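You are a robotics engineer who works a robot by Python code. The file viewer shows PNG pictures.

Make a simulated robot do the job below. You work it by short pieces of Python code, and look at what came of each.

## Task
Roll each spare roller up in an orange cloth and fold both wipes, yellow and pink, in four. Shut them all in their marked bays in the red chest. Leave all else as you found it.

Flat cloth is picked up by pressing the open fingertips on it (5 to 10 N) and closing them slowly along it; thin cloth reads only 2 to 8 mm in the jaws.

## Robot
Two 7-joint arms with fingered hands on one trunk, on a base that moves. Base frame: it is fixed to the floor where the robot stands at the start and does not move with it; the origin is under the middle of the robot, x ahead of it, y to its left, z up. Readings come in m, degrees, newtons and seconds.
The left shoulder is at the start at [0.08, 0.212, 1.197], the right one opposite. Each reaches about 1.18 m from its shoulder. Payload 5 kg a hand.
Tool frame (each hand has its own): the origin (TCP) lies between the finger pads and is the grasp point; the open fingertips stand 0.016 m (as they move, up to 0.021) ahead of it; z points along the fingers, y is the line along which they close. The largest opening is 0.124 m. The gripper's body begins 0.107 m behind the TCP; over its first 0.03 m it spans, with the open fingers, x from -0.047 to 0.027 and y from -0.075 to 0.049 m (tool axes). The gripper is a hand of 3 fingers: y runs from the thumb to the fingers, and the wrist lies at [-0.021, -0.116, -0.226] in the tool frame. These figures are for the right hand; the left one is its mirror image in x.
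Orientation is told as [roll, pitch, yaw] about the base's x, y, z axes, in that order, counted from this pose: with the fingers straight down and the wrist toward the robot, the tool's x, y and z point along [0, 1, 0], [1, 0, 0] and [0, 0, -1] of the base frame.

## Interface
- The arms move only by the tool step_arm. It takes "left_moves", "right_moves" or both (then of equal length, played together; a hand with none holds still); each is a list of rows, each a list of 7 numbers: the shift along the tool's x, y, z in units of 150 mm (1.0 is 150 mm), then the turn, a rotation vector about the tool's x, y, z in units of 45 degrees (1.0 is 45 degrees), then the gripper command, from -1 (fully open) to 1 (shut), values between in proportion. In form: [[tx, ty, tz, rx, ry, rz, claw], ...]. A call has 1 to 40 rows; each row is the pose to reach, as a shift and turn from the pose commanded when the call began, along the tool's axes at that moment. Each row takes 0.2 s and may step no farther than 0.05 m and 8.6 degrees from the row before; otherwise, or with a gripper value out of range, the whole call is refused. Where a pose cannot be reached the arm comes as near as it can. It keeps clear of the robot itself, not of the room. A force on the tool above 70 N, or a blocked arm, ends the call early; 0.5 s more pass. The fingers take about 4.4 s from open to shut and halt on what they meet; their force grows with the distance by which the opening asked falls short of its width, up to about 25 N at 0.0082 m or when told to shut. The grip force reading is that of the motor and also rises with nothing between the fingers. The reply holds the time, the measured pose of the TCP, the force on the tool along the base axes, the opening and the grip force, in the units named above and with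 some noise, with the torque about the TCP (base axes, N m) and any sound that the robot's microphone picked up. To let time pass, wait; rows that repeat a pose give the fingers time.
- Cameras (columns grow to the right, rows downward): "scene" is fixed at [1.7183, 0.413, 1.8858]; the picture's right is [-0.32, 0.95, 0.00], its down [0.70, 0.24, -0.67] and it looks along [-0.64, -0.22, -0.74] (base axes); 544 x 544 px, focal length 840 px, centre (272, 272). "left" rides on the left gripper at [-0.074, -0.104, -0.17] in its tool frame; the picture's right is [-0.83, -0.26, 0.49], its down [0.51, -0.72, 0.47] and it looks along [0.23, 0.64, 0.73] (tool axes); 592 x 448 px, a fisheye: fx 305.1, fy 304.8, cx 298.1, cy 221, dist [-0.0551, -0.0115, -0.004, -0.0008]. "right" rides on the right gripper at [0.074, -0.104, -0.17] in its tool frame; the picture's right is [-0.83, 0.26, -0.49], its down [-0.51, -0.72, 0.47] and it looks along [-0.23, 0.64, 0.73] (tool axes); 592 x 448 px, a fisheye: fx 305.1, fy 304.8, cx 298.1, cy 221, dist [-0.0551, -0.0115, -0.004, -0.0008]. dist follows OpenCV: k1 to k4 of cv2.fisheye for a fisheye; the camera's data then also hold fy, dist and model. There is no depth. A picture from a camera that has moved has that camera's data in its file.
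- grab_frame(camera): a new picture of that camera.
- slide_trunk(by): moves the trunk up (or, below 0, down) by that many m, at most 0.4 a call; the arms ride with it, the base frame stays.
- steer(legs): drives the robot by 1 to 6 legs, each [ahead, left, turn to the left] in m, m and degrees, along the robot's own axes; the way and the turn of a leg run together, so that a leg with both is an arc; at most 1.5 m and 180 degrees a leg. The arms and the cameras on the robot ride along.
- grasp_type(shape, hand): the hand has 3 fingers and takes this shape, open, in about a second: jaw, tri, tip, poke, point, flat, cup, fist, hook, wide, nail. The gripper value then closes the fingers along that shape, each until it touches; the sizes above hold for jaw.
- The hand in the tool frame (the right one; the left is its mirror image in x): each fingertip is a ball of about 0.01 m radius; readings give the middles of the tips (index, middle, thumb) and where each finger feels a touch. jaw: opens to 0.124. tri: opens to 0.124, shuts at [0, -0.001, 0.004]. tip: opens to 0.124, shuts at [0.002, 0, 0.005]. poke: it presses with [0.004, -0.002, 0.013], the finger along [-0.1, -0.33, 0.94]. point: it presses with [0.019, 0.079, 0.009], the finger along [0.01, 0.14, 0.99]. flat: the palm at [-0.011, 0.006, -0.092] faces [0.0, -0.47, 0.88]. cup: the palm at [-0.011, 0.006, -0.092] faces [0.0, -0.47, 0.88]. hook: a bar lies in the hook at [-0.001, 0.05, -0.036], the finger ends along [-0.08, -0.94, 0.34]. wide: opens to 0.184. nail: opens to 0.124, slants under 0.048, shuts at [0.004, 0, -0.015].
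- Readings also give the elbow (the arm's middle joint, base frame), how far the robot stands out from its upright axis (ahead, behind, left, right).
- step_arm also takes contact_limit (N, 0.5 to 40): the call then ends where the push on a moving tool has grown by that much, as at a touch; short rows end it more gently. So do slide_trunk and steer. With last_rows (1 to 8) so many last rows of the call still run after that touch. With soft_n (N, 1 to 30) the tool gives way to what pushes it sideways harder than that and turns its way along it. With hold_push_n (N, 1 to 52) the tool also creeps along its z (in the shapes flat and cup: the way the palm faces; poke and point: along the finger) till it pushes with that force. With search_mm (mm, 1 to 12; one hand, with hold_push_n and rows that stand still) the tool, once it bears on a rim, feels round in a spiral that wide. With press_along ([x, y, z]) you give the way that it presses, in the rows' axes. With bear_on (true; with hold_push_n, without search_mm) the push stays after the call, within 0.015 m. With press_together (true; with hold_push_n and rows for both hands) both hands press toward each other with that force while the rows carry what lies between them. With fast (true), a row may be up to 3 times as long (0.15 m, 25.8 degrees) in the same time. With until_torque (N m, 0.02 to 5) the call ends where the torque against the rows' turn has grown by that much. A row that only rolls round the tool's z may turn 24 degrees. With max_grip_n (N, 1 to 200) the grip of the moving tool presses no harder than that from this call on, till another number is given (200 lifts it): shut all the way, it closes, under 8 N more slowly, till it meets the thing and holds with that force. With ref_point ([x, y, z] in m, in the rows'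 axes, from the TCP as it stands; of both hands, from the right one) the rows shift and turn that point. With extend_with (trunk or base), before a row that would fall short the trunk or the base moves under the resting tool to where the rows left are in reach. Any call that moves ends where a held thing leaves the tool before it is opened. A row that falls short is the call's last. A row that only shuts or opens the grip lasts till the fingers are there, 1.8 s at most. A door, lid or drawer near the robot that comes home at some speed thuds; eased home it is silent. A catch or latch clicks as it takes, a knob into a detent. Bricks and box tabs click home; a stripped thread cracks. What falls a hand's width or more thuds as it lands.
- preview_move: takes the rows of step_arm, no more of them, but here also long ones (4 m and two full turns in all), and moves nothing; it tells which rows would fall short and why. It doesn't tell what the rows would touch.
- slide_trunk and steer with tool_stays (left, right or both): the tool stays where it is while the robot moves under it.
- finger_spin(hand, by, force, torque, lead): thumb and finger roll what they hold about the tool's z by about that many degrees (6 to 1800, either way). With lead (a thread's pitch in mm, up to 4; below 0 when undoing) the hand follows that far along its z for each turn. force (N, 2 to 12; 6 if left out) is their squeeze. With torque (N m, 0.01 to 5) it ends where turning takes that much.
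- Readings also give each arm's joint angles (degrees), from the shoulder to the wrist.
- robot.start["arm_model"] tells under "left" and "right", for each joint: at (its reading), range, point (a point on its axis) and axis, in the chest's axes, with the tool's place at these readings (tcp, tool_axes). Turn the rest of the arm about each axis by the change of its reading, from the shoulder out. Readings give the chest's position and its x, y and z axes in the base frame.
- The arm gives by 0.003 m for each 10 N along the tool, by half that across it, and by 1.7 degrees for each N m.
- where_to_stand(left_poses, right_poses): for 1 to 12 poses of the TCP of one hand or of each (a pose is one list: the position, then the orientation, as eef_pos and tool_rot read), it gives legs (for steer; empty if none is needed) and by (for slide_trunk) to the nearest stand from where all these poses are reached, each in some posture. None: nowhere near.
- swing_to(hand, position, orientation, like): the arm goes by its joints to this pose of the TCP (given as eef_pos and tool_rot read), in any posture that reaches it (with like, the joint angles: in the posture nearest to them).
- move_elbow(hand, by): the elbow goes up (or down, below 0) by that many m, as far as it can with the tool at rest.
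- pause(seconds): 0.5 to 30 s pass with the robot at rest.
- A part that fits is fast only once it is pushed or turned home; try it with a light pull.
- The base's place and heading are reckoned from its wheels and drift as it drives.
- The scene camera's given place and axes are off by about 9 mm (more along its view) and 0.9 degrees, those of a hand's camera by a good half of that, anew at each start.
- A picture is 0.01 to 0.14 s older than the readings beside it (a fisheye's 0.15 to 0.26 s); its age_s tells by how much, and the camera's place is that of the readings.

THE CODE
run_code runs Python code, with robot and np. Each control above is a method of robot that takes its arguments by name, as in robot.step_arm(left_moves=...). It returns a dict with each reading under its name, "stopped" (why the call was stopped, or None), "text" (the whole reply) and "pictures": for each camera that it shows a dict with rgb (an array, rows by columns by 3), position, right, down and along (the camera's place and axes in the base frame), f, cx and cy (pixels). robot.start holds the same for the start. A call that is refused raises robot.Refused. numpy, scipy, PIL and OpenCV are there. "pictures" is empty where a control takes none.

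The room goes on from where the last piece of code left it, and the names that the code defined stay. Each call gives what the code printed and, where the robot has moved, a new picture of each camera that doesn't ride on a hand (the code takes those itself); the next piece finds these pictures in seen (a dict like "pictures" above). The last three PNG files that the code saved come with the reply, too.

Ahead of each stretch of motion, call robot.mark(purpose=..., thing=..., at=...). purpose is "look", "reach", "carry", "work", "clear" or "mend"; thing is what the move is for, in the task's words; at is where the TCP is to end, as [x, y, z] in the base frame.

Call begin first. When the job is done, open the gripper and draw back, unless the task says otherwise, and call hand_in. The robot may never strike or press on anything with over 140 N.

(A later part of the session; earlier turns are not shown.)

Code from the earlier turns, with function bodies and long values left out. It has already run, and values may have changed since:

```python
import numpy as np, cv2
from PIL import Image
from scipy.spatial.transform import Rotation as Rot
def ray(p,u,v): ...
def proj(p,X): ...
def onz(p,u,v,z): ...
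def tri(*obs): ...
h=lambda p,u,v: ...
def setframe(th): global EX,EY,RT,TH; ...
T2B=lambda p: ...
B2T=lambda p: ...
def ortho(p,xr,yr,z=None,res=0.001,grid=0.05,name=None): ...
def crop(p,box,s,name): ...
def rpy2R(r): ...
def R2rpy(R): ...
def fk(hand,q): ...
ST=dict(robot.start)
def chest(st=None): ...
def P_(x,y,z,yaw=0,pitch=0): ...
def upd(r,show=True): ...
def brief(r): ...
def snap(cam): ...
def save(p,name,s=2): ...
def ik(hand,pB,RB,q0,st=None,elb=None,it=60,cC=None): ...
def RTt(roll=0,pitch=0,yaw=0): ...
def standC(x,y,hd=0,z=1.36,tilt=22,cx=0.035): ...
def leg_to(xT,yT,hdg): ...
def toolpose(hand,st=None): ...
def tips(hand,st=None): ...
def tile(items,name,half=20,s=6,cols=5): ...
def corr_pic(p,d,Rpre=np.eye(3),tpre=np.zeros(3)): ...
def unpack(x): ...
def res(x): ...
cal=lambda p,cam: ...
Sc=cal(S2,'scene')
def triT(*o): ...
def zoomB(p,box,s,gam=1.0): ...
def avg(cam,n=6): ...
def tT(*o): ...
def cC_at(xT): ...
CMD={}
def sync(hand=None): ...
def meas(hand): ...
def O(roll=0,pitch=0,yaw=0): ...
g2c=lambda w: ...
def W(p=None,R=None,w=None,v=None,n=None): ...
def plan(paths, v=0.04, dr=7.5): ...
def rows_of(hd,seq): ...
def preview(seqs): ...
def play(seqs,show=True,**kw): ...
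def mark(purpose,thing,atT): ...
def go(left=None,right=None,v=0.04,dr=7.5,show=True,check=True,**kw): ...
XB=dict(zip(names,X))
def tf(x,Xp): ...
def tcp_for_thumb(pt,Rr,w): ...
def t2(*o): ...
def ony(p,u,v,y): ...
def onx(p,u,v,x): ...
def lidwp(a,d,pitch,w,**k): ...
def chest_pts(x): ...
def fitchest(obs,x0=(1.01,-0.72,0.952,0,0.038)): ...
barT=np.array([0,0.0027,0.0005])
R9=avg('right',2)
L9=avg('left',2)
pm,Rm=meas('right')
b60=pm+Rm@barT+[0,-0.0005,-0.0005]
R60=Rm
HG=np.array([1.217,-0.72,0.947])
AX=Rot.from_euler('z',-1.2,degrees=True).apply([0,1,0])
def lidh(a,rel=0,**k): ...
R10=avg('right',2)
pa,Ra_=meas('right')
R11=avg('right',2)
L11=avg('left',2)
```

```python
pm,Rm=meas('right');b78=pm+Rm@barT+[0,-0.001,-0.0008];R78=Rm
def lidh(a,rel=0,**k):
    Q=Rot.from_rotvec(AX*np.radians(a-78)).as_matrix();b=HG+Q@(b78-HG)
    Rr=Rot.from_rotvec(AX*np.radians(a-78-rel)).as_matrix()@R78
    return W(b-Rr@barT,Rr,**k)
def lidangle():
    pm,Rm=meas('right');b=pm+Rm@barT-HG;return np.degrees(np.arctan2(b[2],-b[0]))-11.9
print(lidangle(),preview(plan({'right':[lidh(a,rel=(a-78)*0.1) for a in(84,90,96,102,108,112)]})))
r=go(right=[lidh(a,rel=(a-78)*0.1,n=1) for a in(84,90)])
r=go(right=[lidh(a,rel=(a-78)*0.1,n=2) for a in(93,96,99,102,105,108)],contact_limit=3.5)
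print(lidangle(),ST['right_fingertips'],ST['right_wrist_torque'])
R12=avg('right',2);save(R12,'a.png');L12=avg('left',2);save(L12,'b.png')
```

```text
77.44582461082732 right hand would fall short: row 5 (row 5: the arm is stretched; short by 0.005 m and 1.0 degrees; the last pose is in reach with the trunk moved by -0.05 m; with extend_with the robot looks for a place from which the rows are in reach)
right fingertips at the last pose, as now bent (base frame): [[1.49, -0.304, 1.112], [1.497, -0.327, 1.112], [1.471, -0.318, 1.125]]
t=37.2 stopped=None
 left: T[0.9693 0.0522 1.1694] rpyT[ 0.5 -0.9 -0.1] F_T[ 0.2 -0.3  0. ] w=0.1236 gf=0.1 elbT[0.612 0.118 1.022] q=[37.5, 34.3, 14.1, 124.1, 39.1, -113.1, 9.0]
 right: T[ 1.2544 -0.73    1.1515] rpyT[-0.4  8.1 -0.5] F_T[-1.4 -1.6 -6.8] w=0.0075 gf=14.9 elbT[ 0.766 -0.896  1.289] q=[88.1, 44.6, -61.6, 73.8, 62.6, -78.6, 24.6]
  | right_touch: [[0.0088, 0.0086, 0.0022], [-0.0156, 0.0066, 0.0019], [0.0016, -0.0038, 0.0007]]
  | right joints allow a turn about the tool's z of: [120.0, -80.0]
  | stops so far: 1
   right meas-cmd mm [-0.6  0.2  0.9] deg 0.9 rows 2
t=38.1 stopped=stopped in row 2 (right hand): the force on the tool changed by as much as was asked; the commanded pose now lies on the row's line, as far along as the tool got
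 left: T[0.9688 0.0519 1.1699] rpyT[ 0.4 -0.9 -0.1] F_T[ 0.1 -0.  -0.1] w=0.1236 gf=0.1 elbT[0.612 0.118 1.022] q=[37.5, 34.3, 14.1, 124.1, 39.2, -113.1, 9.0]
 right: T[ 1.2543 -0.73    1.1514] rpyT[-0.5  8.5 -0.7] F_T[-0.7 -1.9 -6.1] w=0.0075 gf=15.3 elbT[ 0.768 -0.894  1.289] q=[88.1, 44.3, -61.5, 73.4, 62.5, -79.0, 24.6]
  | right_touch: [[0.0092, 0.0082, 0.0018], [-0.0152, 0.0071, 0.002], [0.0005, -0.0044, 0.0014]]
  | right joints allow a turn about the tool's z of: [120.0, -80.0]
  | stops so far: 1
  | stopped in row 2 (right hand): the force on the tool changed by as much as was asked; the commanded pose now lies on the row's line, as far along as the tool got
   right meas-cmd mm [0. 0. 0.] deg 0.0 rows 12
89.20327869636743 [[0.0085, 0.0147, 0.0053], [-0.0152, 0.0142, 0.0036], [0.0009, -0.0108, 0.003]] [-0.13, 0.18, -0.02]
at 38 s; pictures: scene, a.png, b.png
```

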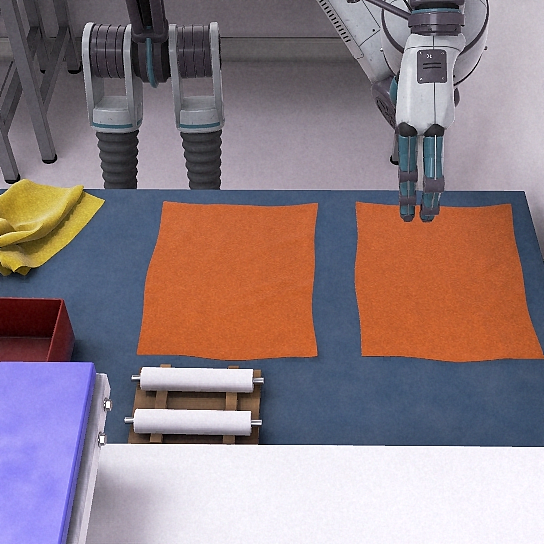

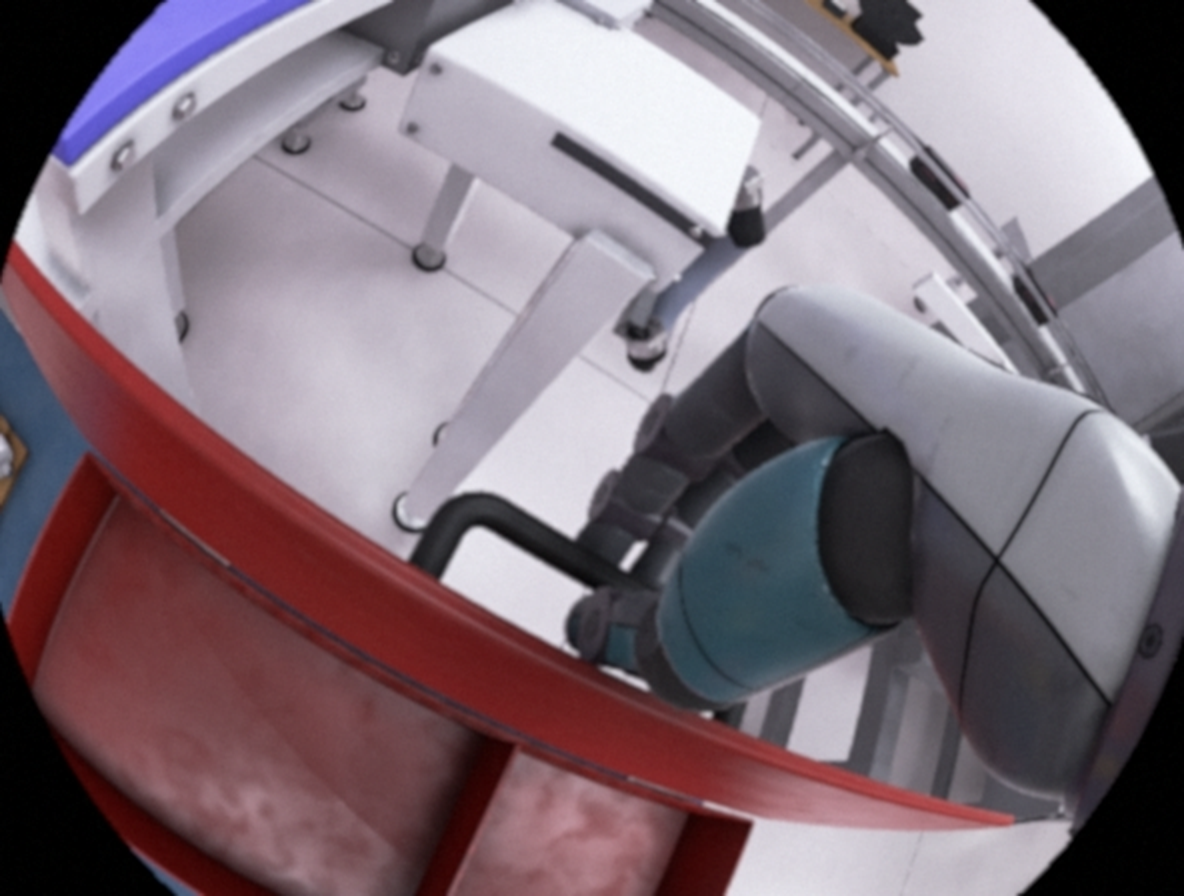

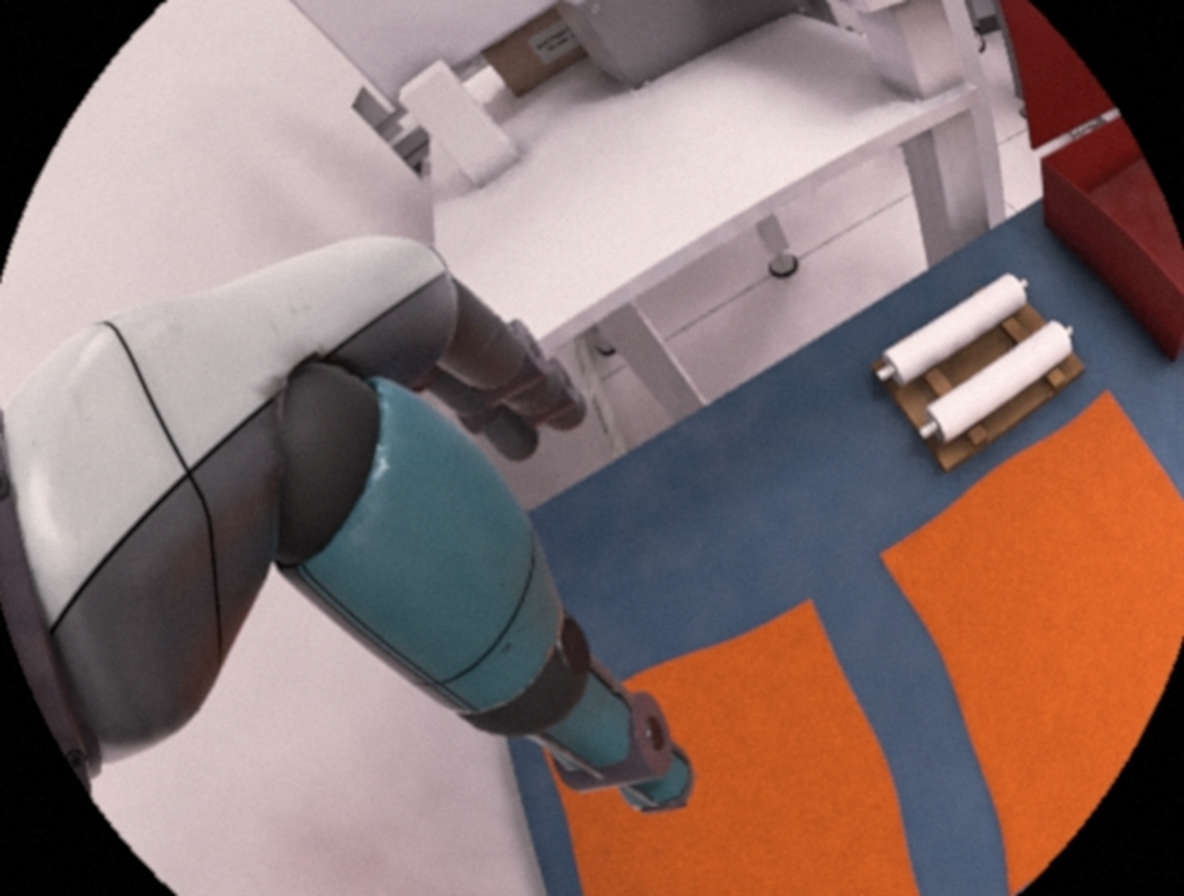

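```python
def rebase(dr=0):
    global b_,R_,a_
    pm,Rm=meas('right');a_=lidangle();b_=pm+Rm@barT;u=b_-HG;u[1]=0;b_=b_+u/np.linalg.norm(u)*dr;R_=Rm
def lidh(a,rel=0,dr=0,**k):
    Q=Rot.from_rotvec(AX*np.radians(a-a_)).as_matrix();b=HG+Q@(b_-HG);u=b-HG;u[1]=0;b=b+u/np.linalg.norm(u)*dr
    Rr=Rot.from_rotvec(AX*np.radians(a-a_-rel)).as_matrix()@R_
    return W(b-Rr@barT,Rr,**k)
rebase()
r=go(right=[lidh(a,rel=(a-89)*0.1,dr=-0.0005-0.00006*(a-89),n=2) for a in(92,95,98,101,104,107)],contact_limit=5)
print(lidangle(),ST['right_fingertips'],ST['right_wrist_torque'])
R12=avg('right',2);save(R12,'a.png');L12=avg('left',2);save(L12,'b.png')
```

```text
t=39.8 stopped=stopped in row 6 (right hand): the force on the tool changed by as much as was asked; the commanded pose now lies on the row's line, as far along as the tool got
 left: T[0.9689 0.0525 1.1695] rpyT[ 0.4 -0.9 -0.1] F_T[ 0.  -0.2  0. ] w=0.1236 gf=0.0 elbT[0.612 0.118 1.022] q=[37.4, 34.3, 14.1, 124.1, 39.1, -113.1, 9.0]
 right: T[ 1.2729 -0.7305  1.1467] rpyT[-0.4 14.7 -0.7] F_T[-0.1 -1.2 -3.9] w=0.0081 gf=15.0 elbT[ 0.799 -0.856  1.299] q=[90.7, 38.7, -62.1, 62.1, 64.4, -83.0, 19.0]
  | right_touch: [[0.0087, 0.009, 0.0018], [-0.0156, 0.0079, 0.0012], [0.0001, -0.0028, 0.001]]
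  | right joints allow a turn about the tool's z of: [100.0, -60.0]
  | stops so far: 1
  | stopped in row 6 (right hand): the force on the tool changed by as much as was asked; the commanded pose now lies on the row's line, as far along as the tool got
   right meas-cmd mm [0. 0. 0.] deg 0.0 rows 12
94.48622756716668 [[0.008, 0.0151, 0.0042], [-0.0151, 0.0144, 0.0038], [0.0009, -0.0108, 0.003]] [-0.13, 0.15, -0.01]
at 40 s; pictures: scene, a.png, b.png
```

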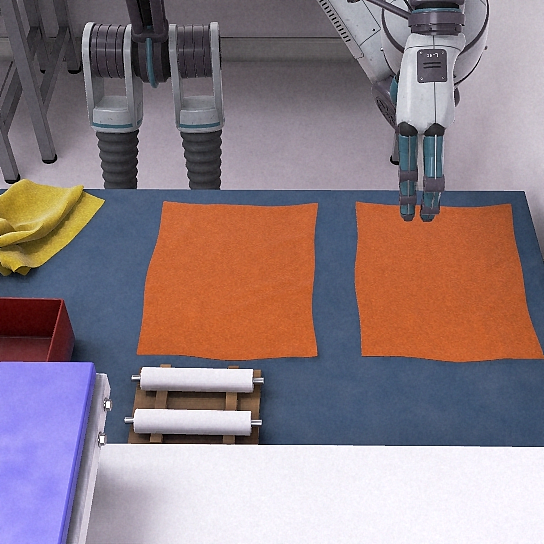

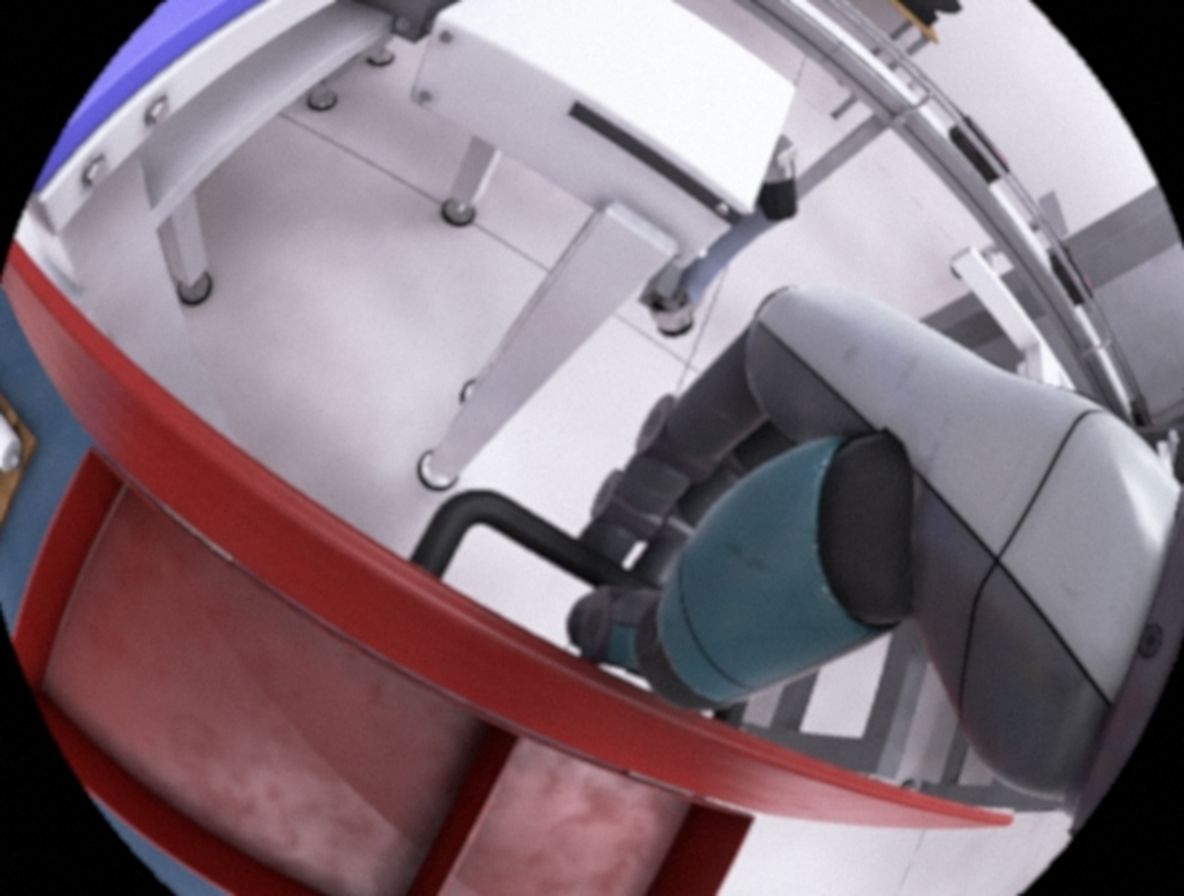

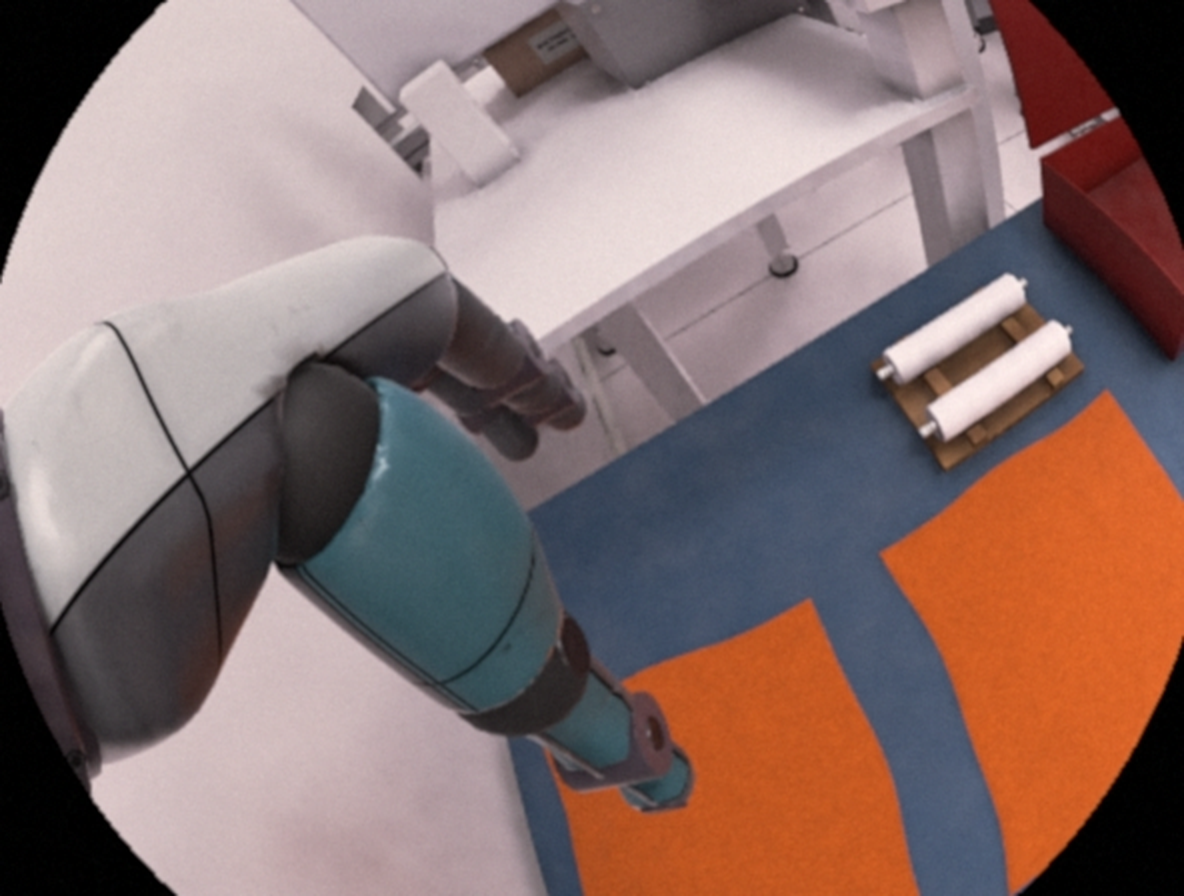

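```python
rebase()
r=go(right=[lidh(a,rel=(a-94.5)*0.15,dr=0,n=2) for a in(97,100,103,106,108)],contact_limit=6)
print(lidangle(),ST['right_fingertips'],ST['right_wrist_torque'])
R12=avg('right',2);save(R12,'a.png');L12=avg('left',2);save(L12,'b.png')
```

```text
t=41.5 stopped=stopped in row 5 (right hand): the force on the tool changed by as much as was asked; the commanded pose now lies on the row's line, as far along as the tool got
 left: T[0.9682 0.0525 1.1698] rpyT[ 0.4 -0.9 -0.1] F_T[ 0.1 -0.3  0.2] w=0.1236 gf=0.0 elbT[0.612 0.118 1.022] q=[37.4, 34.3, 14.1, 124.1, 39.1, -113.1, 9.0]
 right: T[ 1.2894 -0.7311  1.1413] rpyT[-0.2 19.6 -0.7] F_T[-2.9 -0.8 -3.1] w=0.0084 gf=14.2 elbT[ 0.826 -0.818  1.311] q=[93.1, 33.2, -62.6, 50.5, 65.2, -85.4, 13.5]
  | right_touch: [[0.0085, 0.0076, 0.002], [-0.0156, 0.0084, 0.0008], [0.0004, -0.0033, 0.0003]]
  | right joints allow a turn about the tool's z of: [80.0, -40.0]
  | stops so far: 1
  | stopped in row 5 (right hand): the force on the tool changed by as much as was asked; the commanded pose now lies on the row's line, as far along as the tool got
   right meas-cmd mm [0. 0. 0.] deg 0.0 rows 10
99.29257171749805 [[0.008, 0.0151, 0.0042], [-0.0151, 0.0144, 0.0038], [0.0009, -0.0108, 0.003]] [-0.12, 0.07, 0.02]
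at 41 s; pictures: scene, a.png, b.png
```

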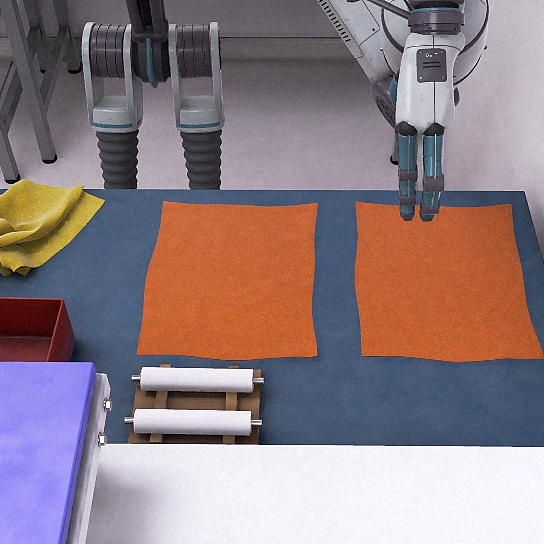

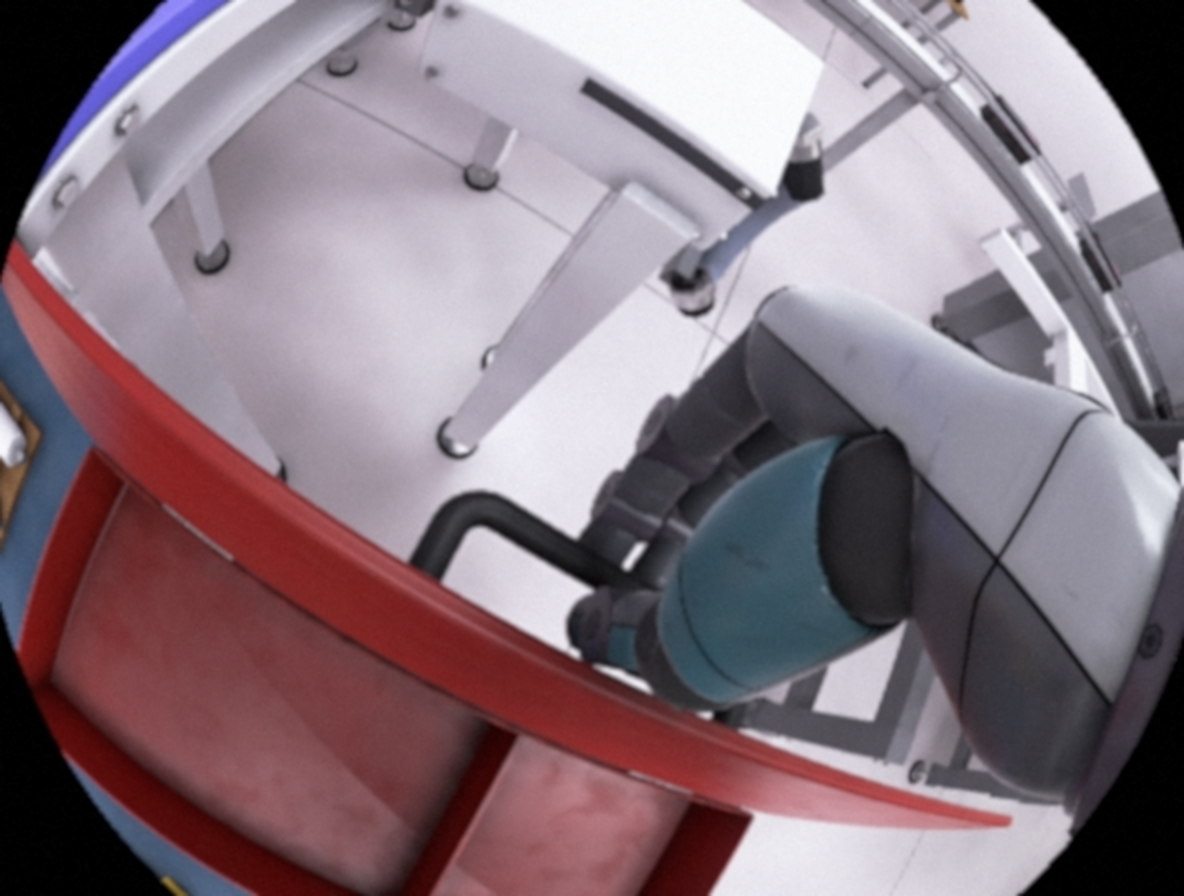

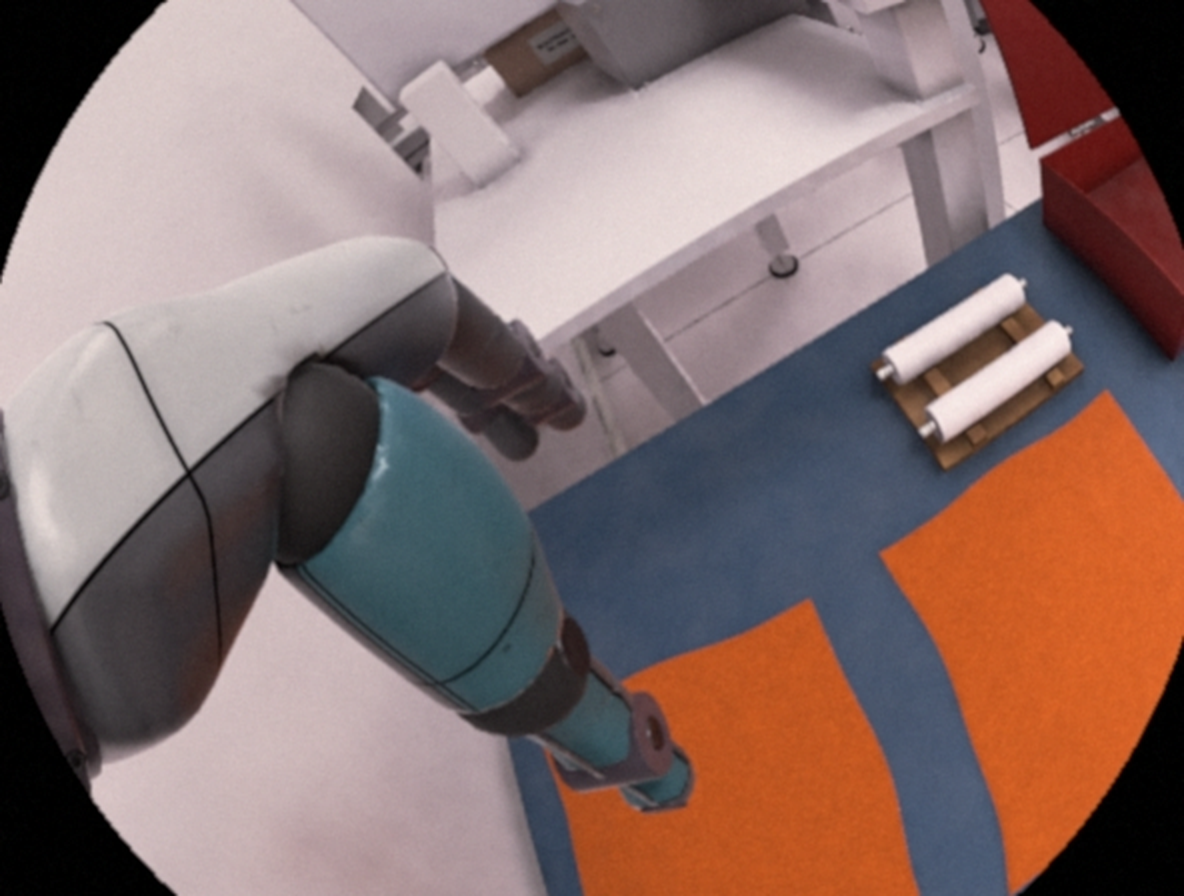

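```python
LIDOPEN=(meas('right'),dict(ST));R12o=R12
pm,Rm=meas('right')
mark('clear','lid of the red chest',pm-Rm[:,2]*0.06)
r=go(right=[W(pm+Rm[:,1]*0.002,Rm,0.02,n=1),W(n=3)])
print(ST['right_fingertips'])
R13=avg('right',2);L13=avg('left',2)
Image.fromarray(np.hstack([zoomB(L12,(470,0,592,120),5),zoomB(L13,(470,0,592,120),5)])).save('b.png');save(R13,'a.png')
```

```text
t=42.7 stopped=None
 left: T[0.969  0.053  1.1692] rpyT[ 0.4 -0.9 -0.1] F_T[-0.  -0.1  0. ] w=0.1236 gf=0.1 elbT[0.612 0.118 1.022] q=[37.4, 34.3, 14.1, 124.1, 39.1, -113.1, 9.0]
 right: T[ 1.2918 -0.73    1.1396] rpyT[-0.6 20.  -0.9] F_T[ 1.4  0.2 -0.7] w=0.0186 gf=0.1 elbT[ 0.828 -0.813  1.312] q=[93.3, 32.5, -62.7, 49.4, 65.0, -85.6, 13.1]
  | left_mean force: [0.05, -0.09, 0.18]
  | right_mean force: [0.57, -0.56, 0.65]
  | right_touch: [-, -, [0.0024, -0.0436, -0.0271]]
  | right joints allow a turn about the tool's z of: [80.0, -40.0]
  | stops so far: 1
   right meas-cmd mm [ 0.5  1.1 -1. ] deg 0.6 rows 4
[[0.0086, 0.02, 0.0054], [-0.0154, 0.0182, 0.0032], [0.0, -0.0178, 0.0034]]
at 43 s; pictures: scene, b.png, a.png
```

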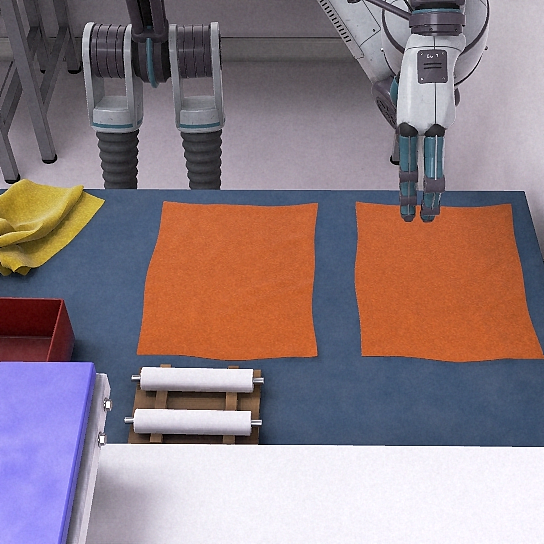

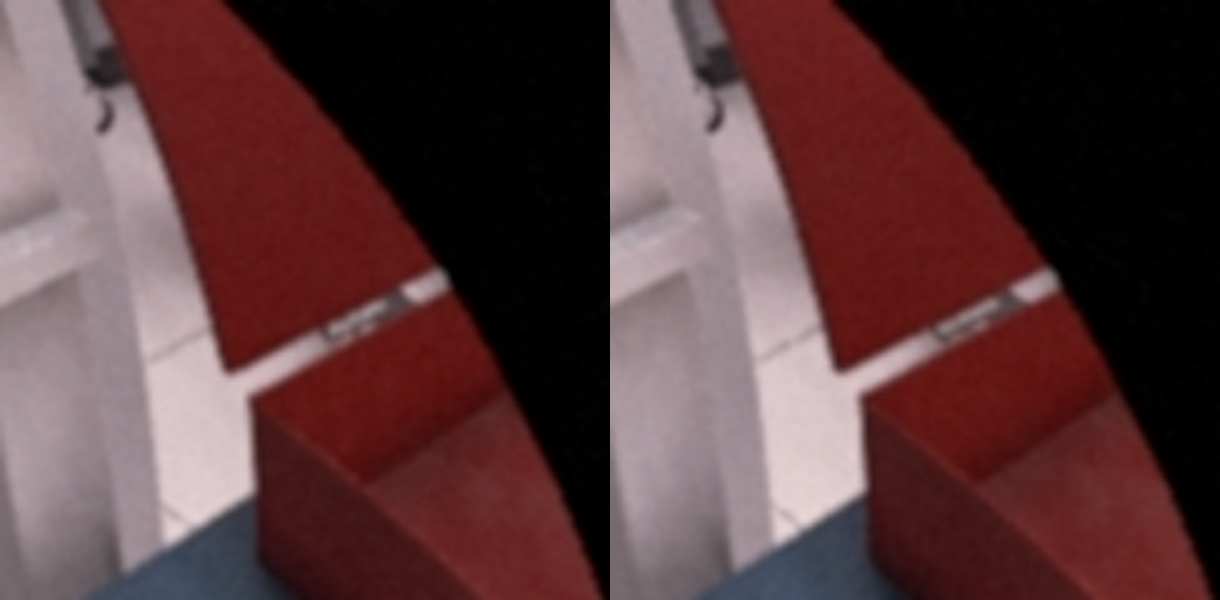

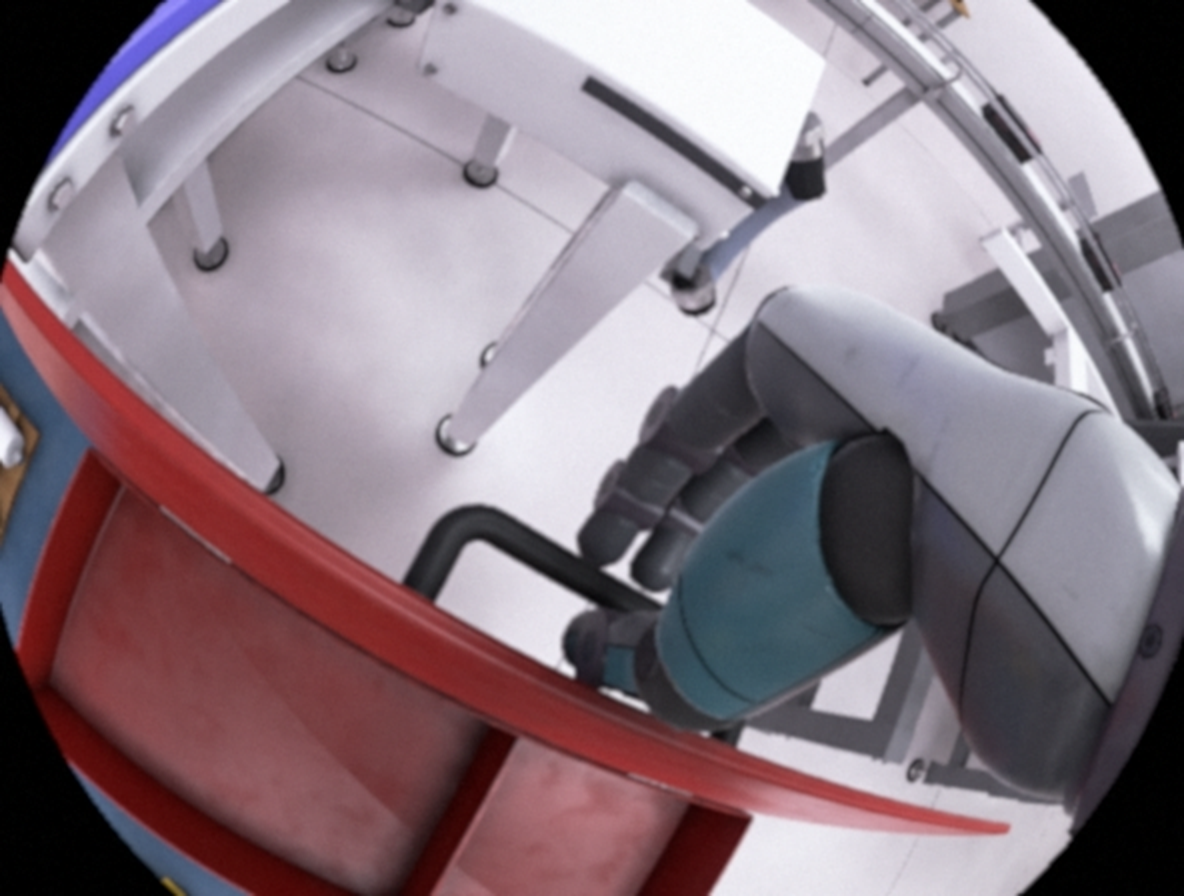

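```python
pm,Rm=CMD['right']
r=go(right=[W(pm-Rm[:,2]*0.022+Rm[:,1]*0.002,Rm,n=4),W(n=1)])
R13=avg('right',2);L14=avg('left',2)
Image.fromarray(np.hstack([zoomB(L12,(470,0,592,120),5),zoomB(L14,(470,0,592,120),5)])).save('b.png');save(R13,'a.png')
```

```text
t=44.1 stopped=None
 left: T[0.9686 0.053  1.1697] rpyT[ 0.4 -0.9 -0.1] F_T[ 0.  -0.3  0.2] w=0.1236 gf=0.1 elbT[0.612 0.118 1.022] q=[37.4, 34.3, 14.1, 124.1, 39.1, -113.1, 9.0]
 right: T[ 1.3009 -0.7305  1.1611] rpyT[-0.4 19.9 -0.8] F_T[0.3 0.4 0.8] w=0.0207 gf=0.1 elbT[ 0.837 -0.799  1.327] q=[95.3, 30.7, -62.4, 45.6, 64.8, -86.2, 11.3]
  | right joints allow a turn about the tool's z of: [70.0, -30.0]
  | stops so far: 1
   right meas-cmd mm [0.3 0.7 0.4] deg 0.4 rows 5
at 44 s; pictures: scene, b.png, a.png
```

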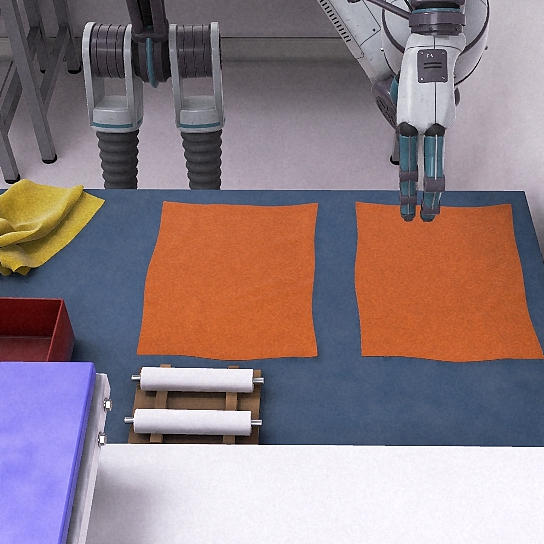

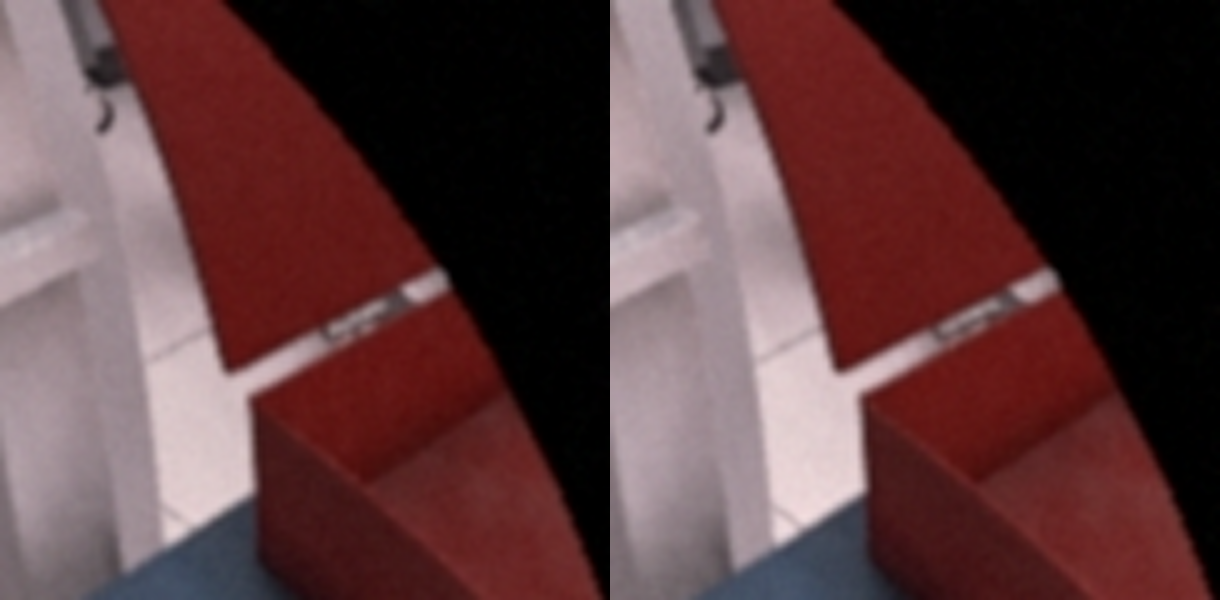

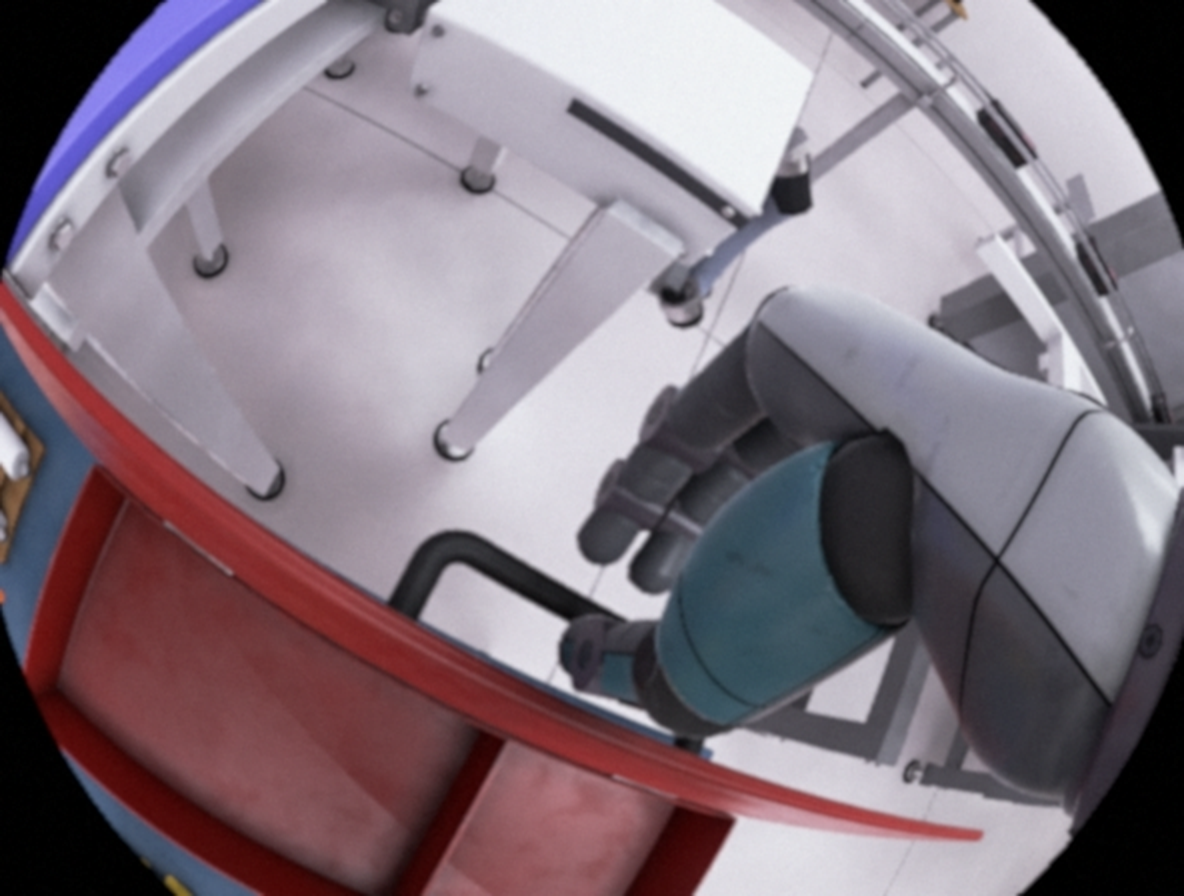

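```python
def refine_corner(p,u,v): return u/2-.25,v/2-.25
for k,(u,v) in dict(c1FL=(879,555),c1FR=(1108,390),c2FR=(809,600)).items():
    print(k,B2T(onz(L14,u/2-.25,v/2-.25,0.856)),B2T(XB[k]))
Image.fromarray(zoomB(L14,(420,120,560,250),8)).save('a.png')
for k,(u,v) in dict(FLtop=(95,465),FRtop=(735,820),divtop=(505,742),NLfloor=(60,690),FLfloor=(125,500)).items():
    print(k,B2T(onz(R13,u/2,v/2,0.944 if 'top' in k else 0.852)))
```

```text
c1FL [ 1.0287 -0.0549  0.856 ] [ 1.032  -0.0531  0.8576]
c1FR [ 1.023  -0.3317  0.856 ] [ 1.0293 -0.3277  0.8549]
c2FR [1.026  0.0133 0.856 ] [1.0294 0.0143 0.8564]
FLtop [ 1.2157 -0.4374  0.944 ]
FRtop [ 1.1959 -1.0178  0.944 ]
divtop [ 1.2008 -0.7949  0.944 ]
NLfloor [ 0.9869 -0.4339  0.852 ]
FLfloor [ 1.1979 -0.4361  0.852 ]
at 44 s; pictures: a.png
```

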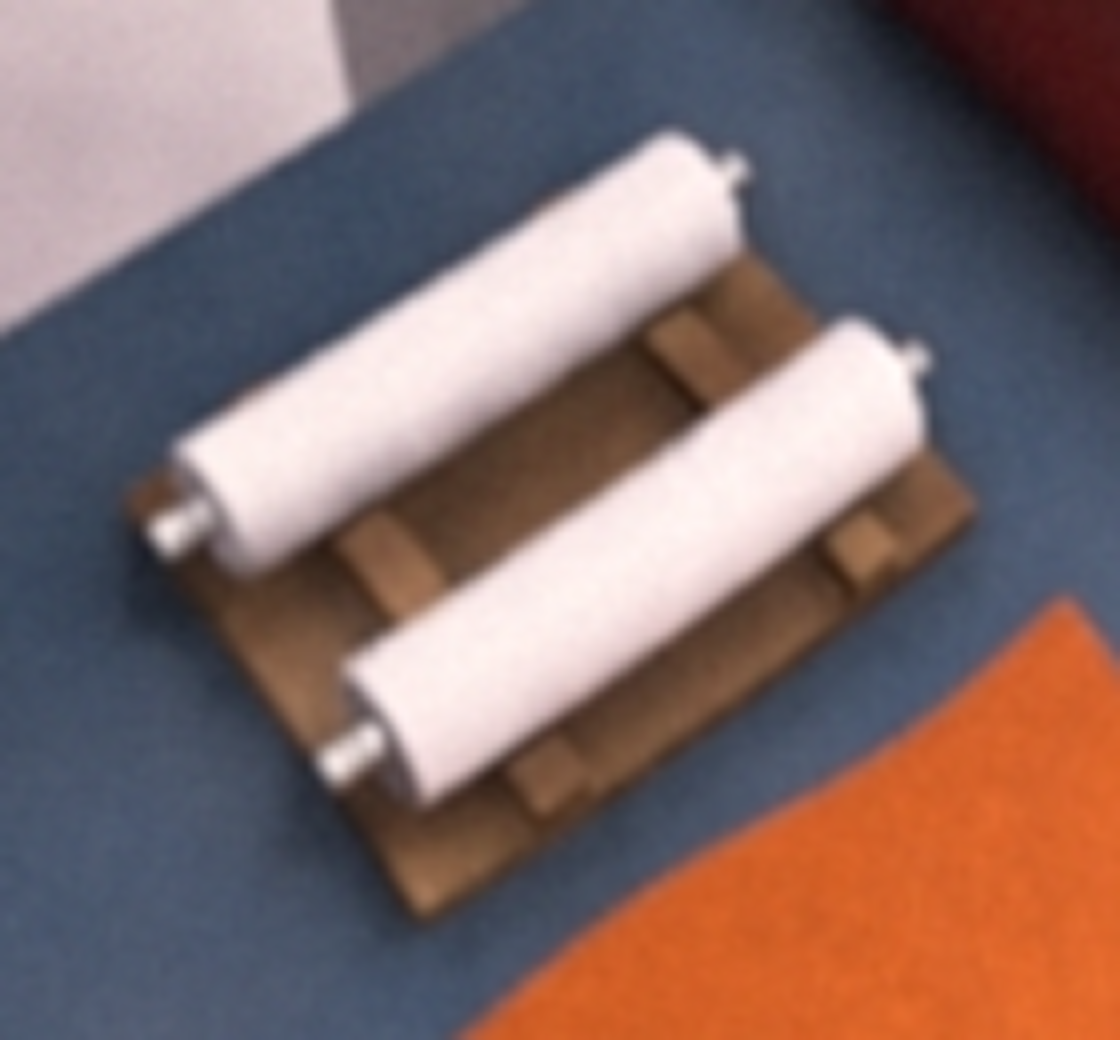

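```python
rp=lambda u,v:B2T(onz(L14,420+u/8-.44,120+v/8-.44,0.882))
a1,b1,a2,b2=rp(333,768),rp(922,355),rp(165,538),rp(738,168);print(a1,b1,a2,b2)
c1=(a1+b1)/2;yaw1=np.degrees(np.arctan2(-(a1-b1)[0],(a1-b1)[1]));print(c1,yaw1,(a2+b2)/2)
pm,Rm=CMD['right']
mark('reach','first spare roller',c1)
r=go(left=[W((0.985,0.02,1.15),n=1),W((1.03,-0.07,1.09),O(0,0,yaw1),0.07),W((c1[0]-0.003,c1[1]+0.03,0.99),w=0.05),W((c1[0],c1[1]-0.002,0.935),w=0.046,n=2.5)],
     right=[W(pm-Rm[:,2]*0.045,n=2),W((1.20,-0.70,1.235),O(0,5,0)),W((1.02,-0.60,1.19),O(0,0,0),0.04),W((0.92,-0.55,1.13),n=2.5)])
La=avg('left',3);save(La,'a.png');Ra=avg('right',3);save(Ra,'b.png')
```

```text
[ 1.0903 -0.1395  0.882 ] [ 1.0857 -0.329   0.882 ] [ 1.1616 -0.1409  0.882 ] [ 1.1569 -0.3293  0.882 ]
[ 1.088  -0.2342  0.882 ] -1.3867271082441026 [ 1.1593 -0.2351  0.882 ]
t=47.4 stopped=None
 left: T[ 1.0877 -0.235   0.9355] rpyT[ 0.  -0.1 -1.1] F_T[ 0.2 -0.4 -0.1] w=0.0465 gf=0.1 elbT[0.638 0.01  0.971] q=[38.1, 22.5, -26.9, 108.4, 15.0, -87.7, 30.4]
 right: T[ 0.9203 -0.5484  1.1306] rpyT[-0.2 -0.1 -0. ] F_T[0.2 0.  0.2] w=0.0396 gf=0.0 elbT[ 0.662 -0.977  1.259] q=[76.8, 59.3, -62.5, 138.6, 50.0, -92.1, 70.6]
  | left joints allow a turn about the tool's z of: [220.0, -100.0]
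  | right joints allow a turn about the tool's z of: [90.0, -240.0]
  | stops so far: 1
   left meas-cmd mm [-0.3  1.2  0.5] deg 0.3 rows 14
   right meas-cmd mm [0.3 1.6 0.6] deg 0.2 rows 14
at 47 s; pictures: scene, a.png, b.png
```

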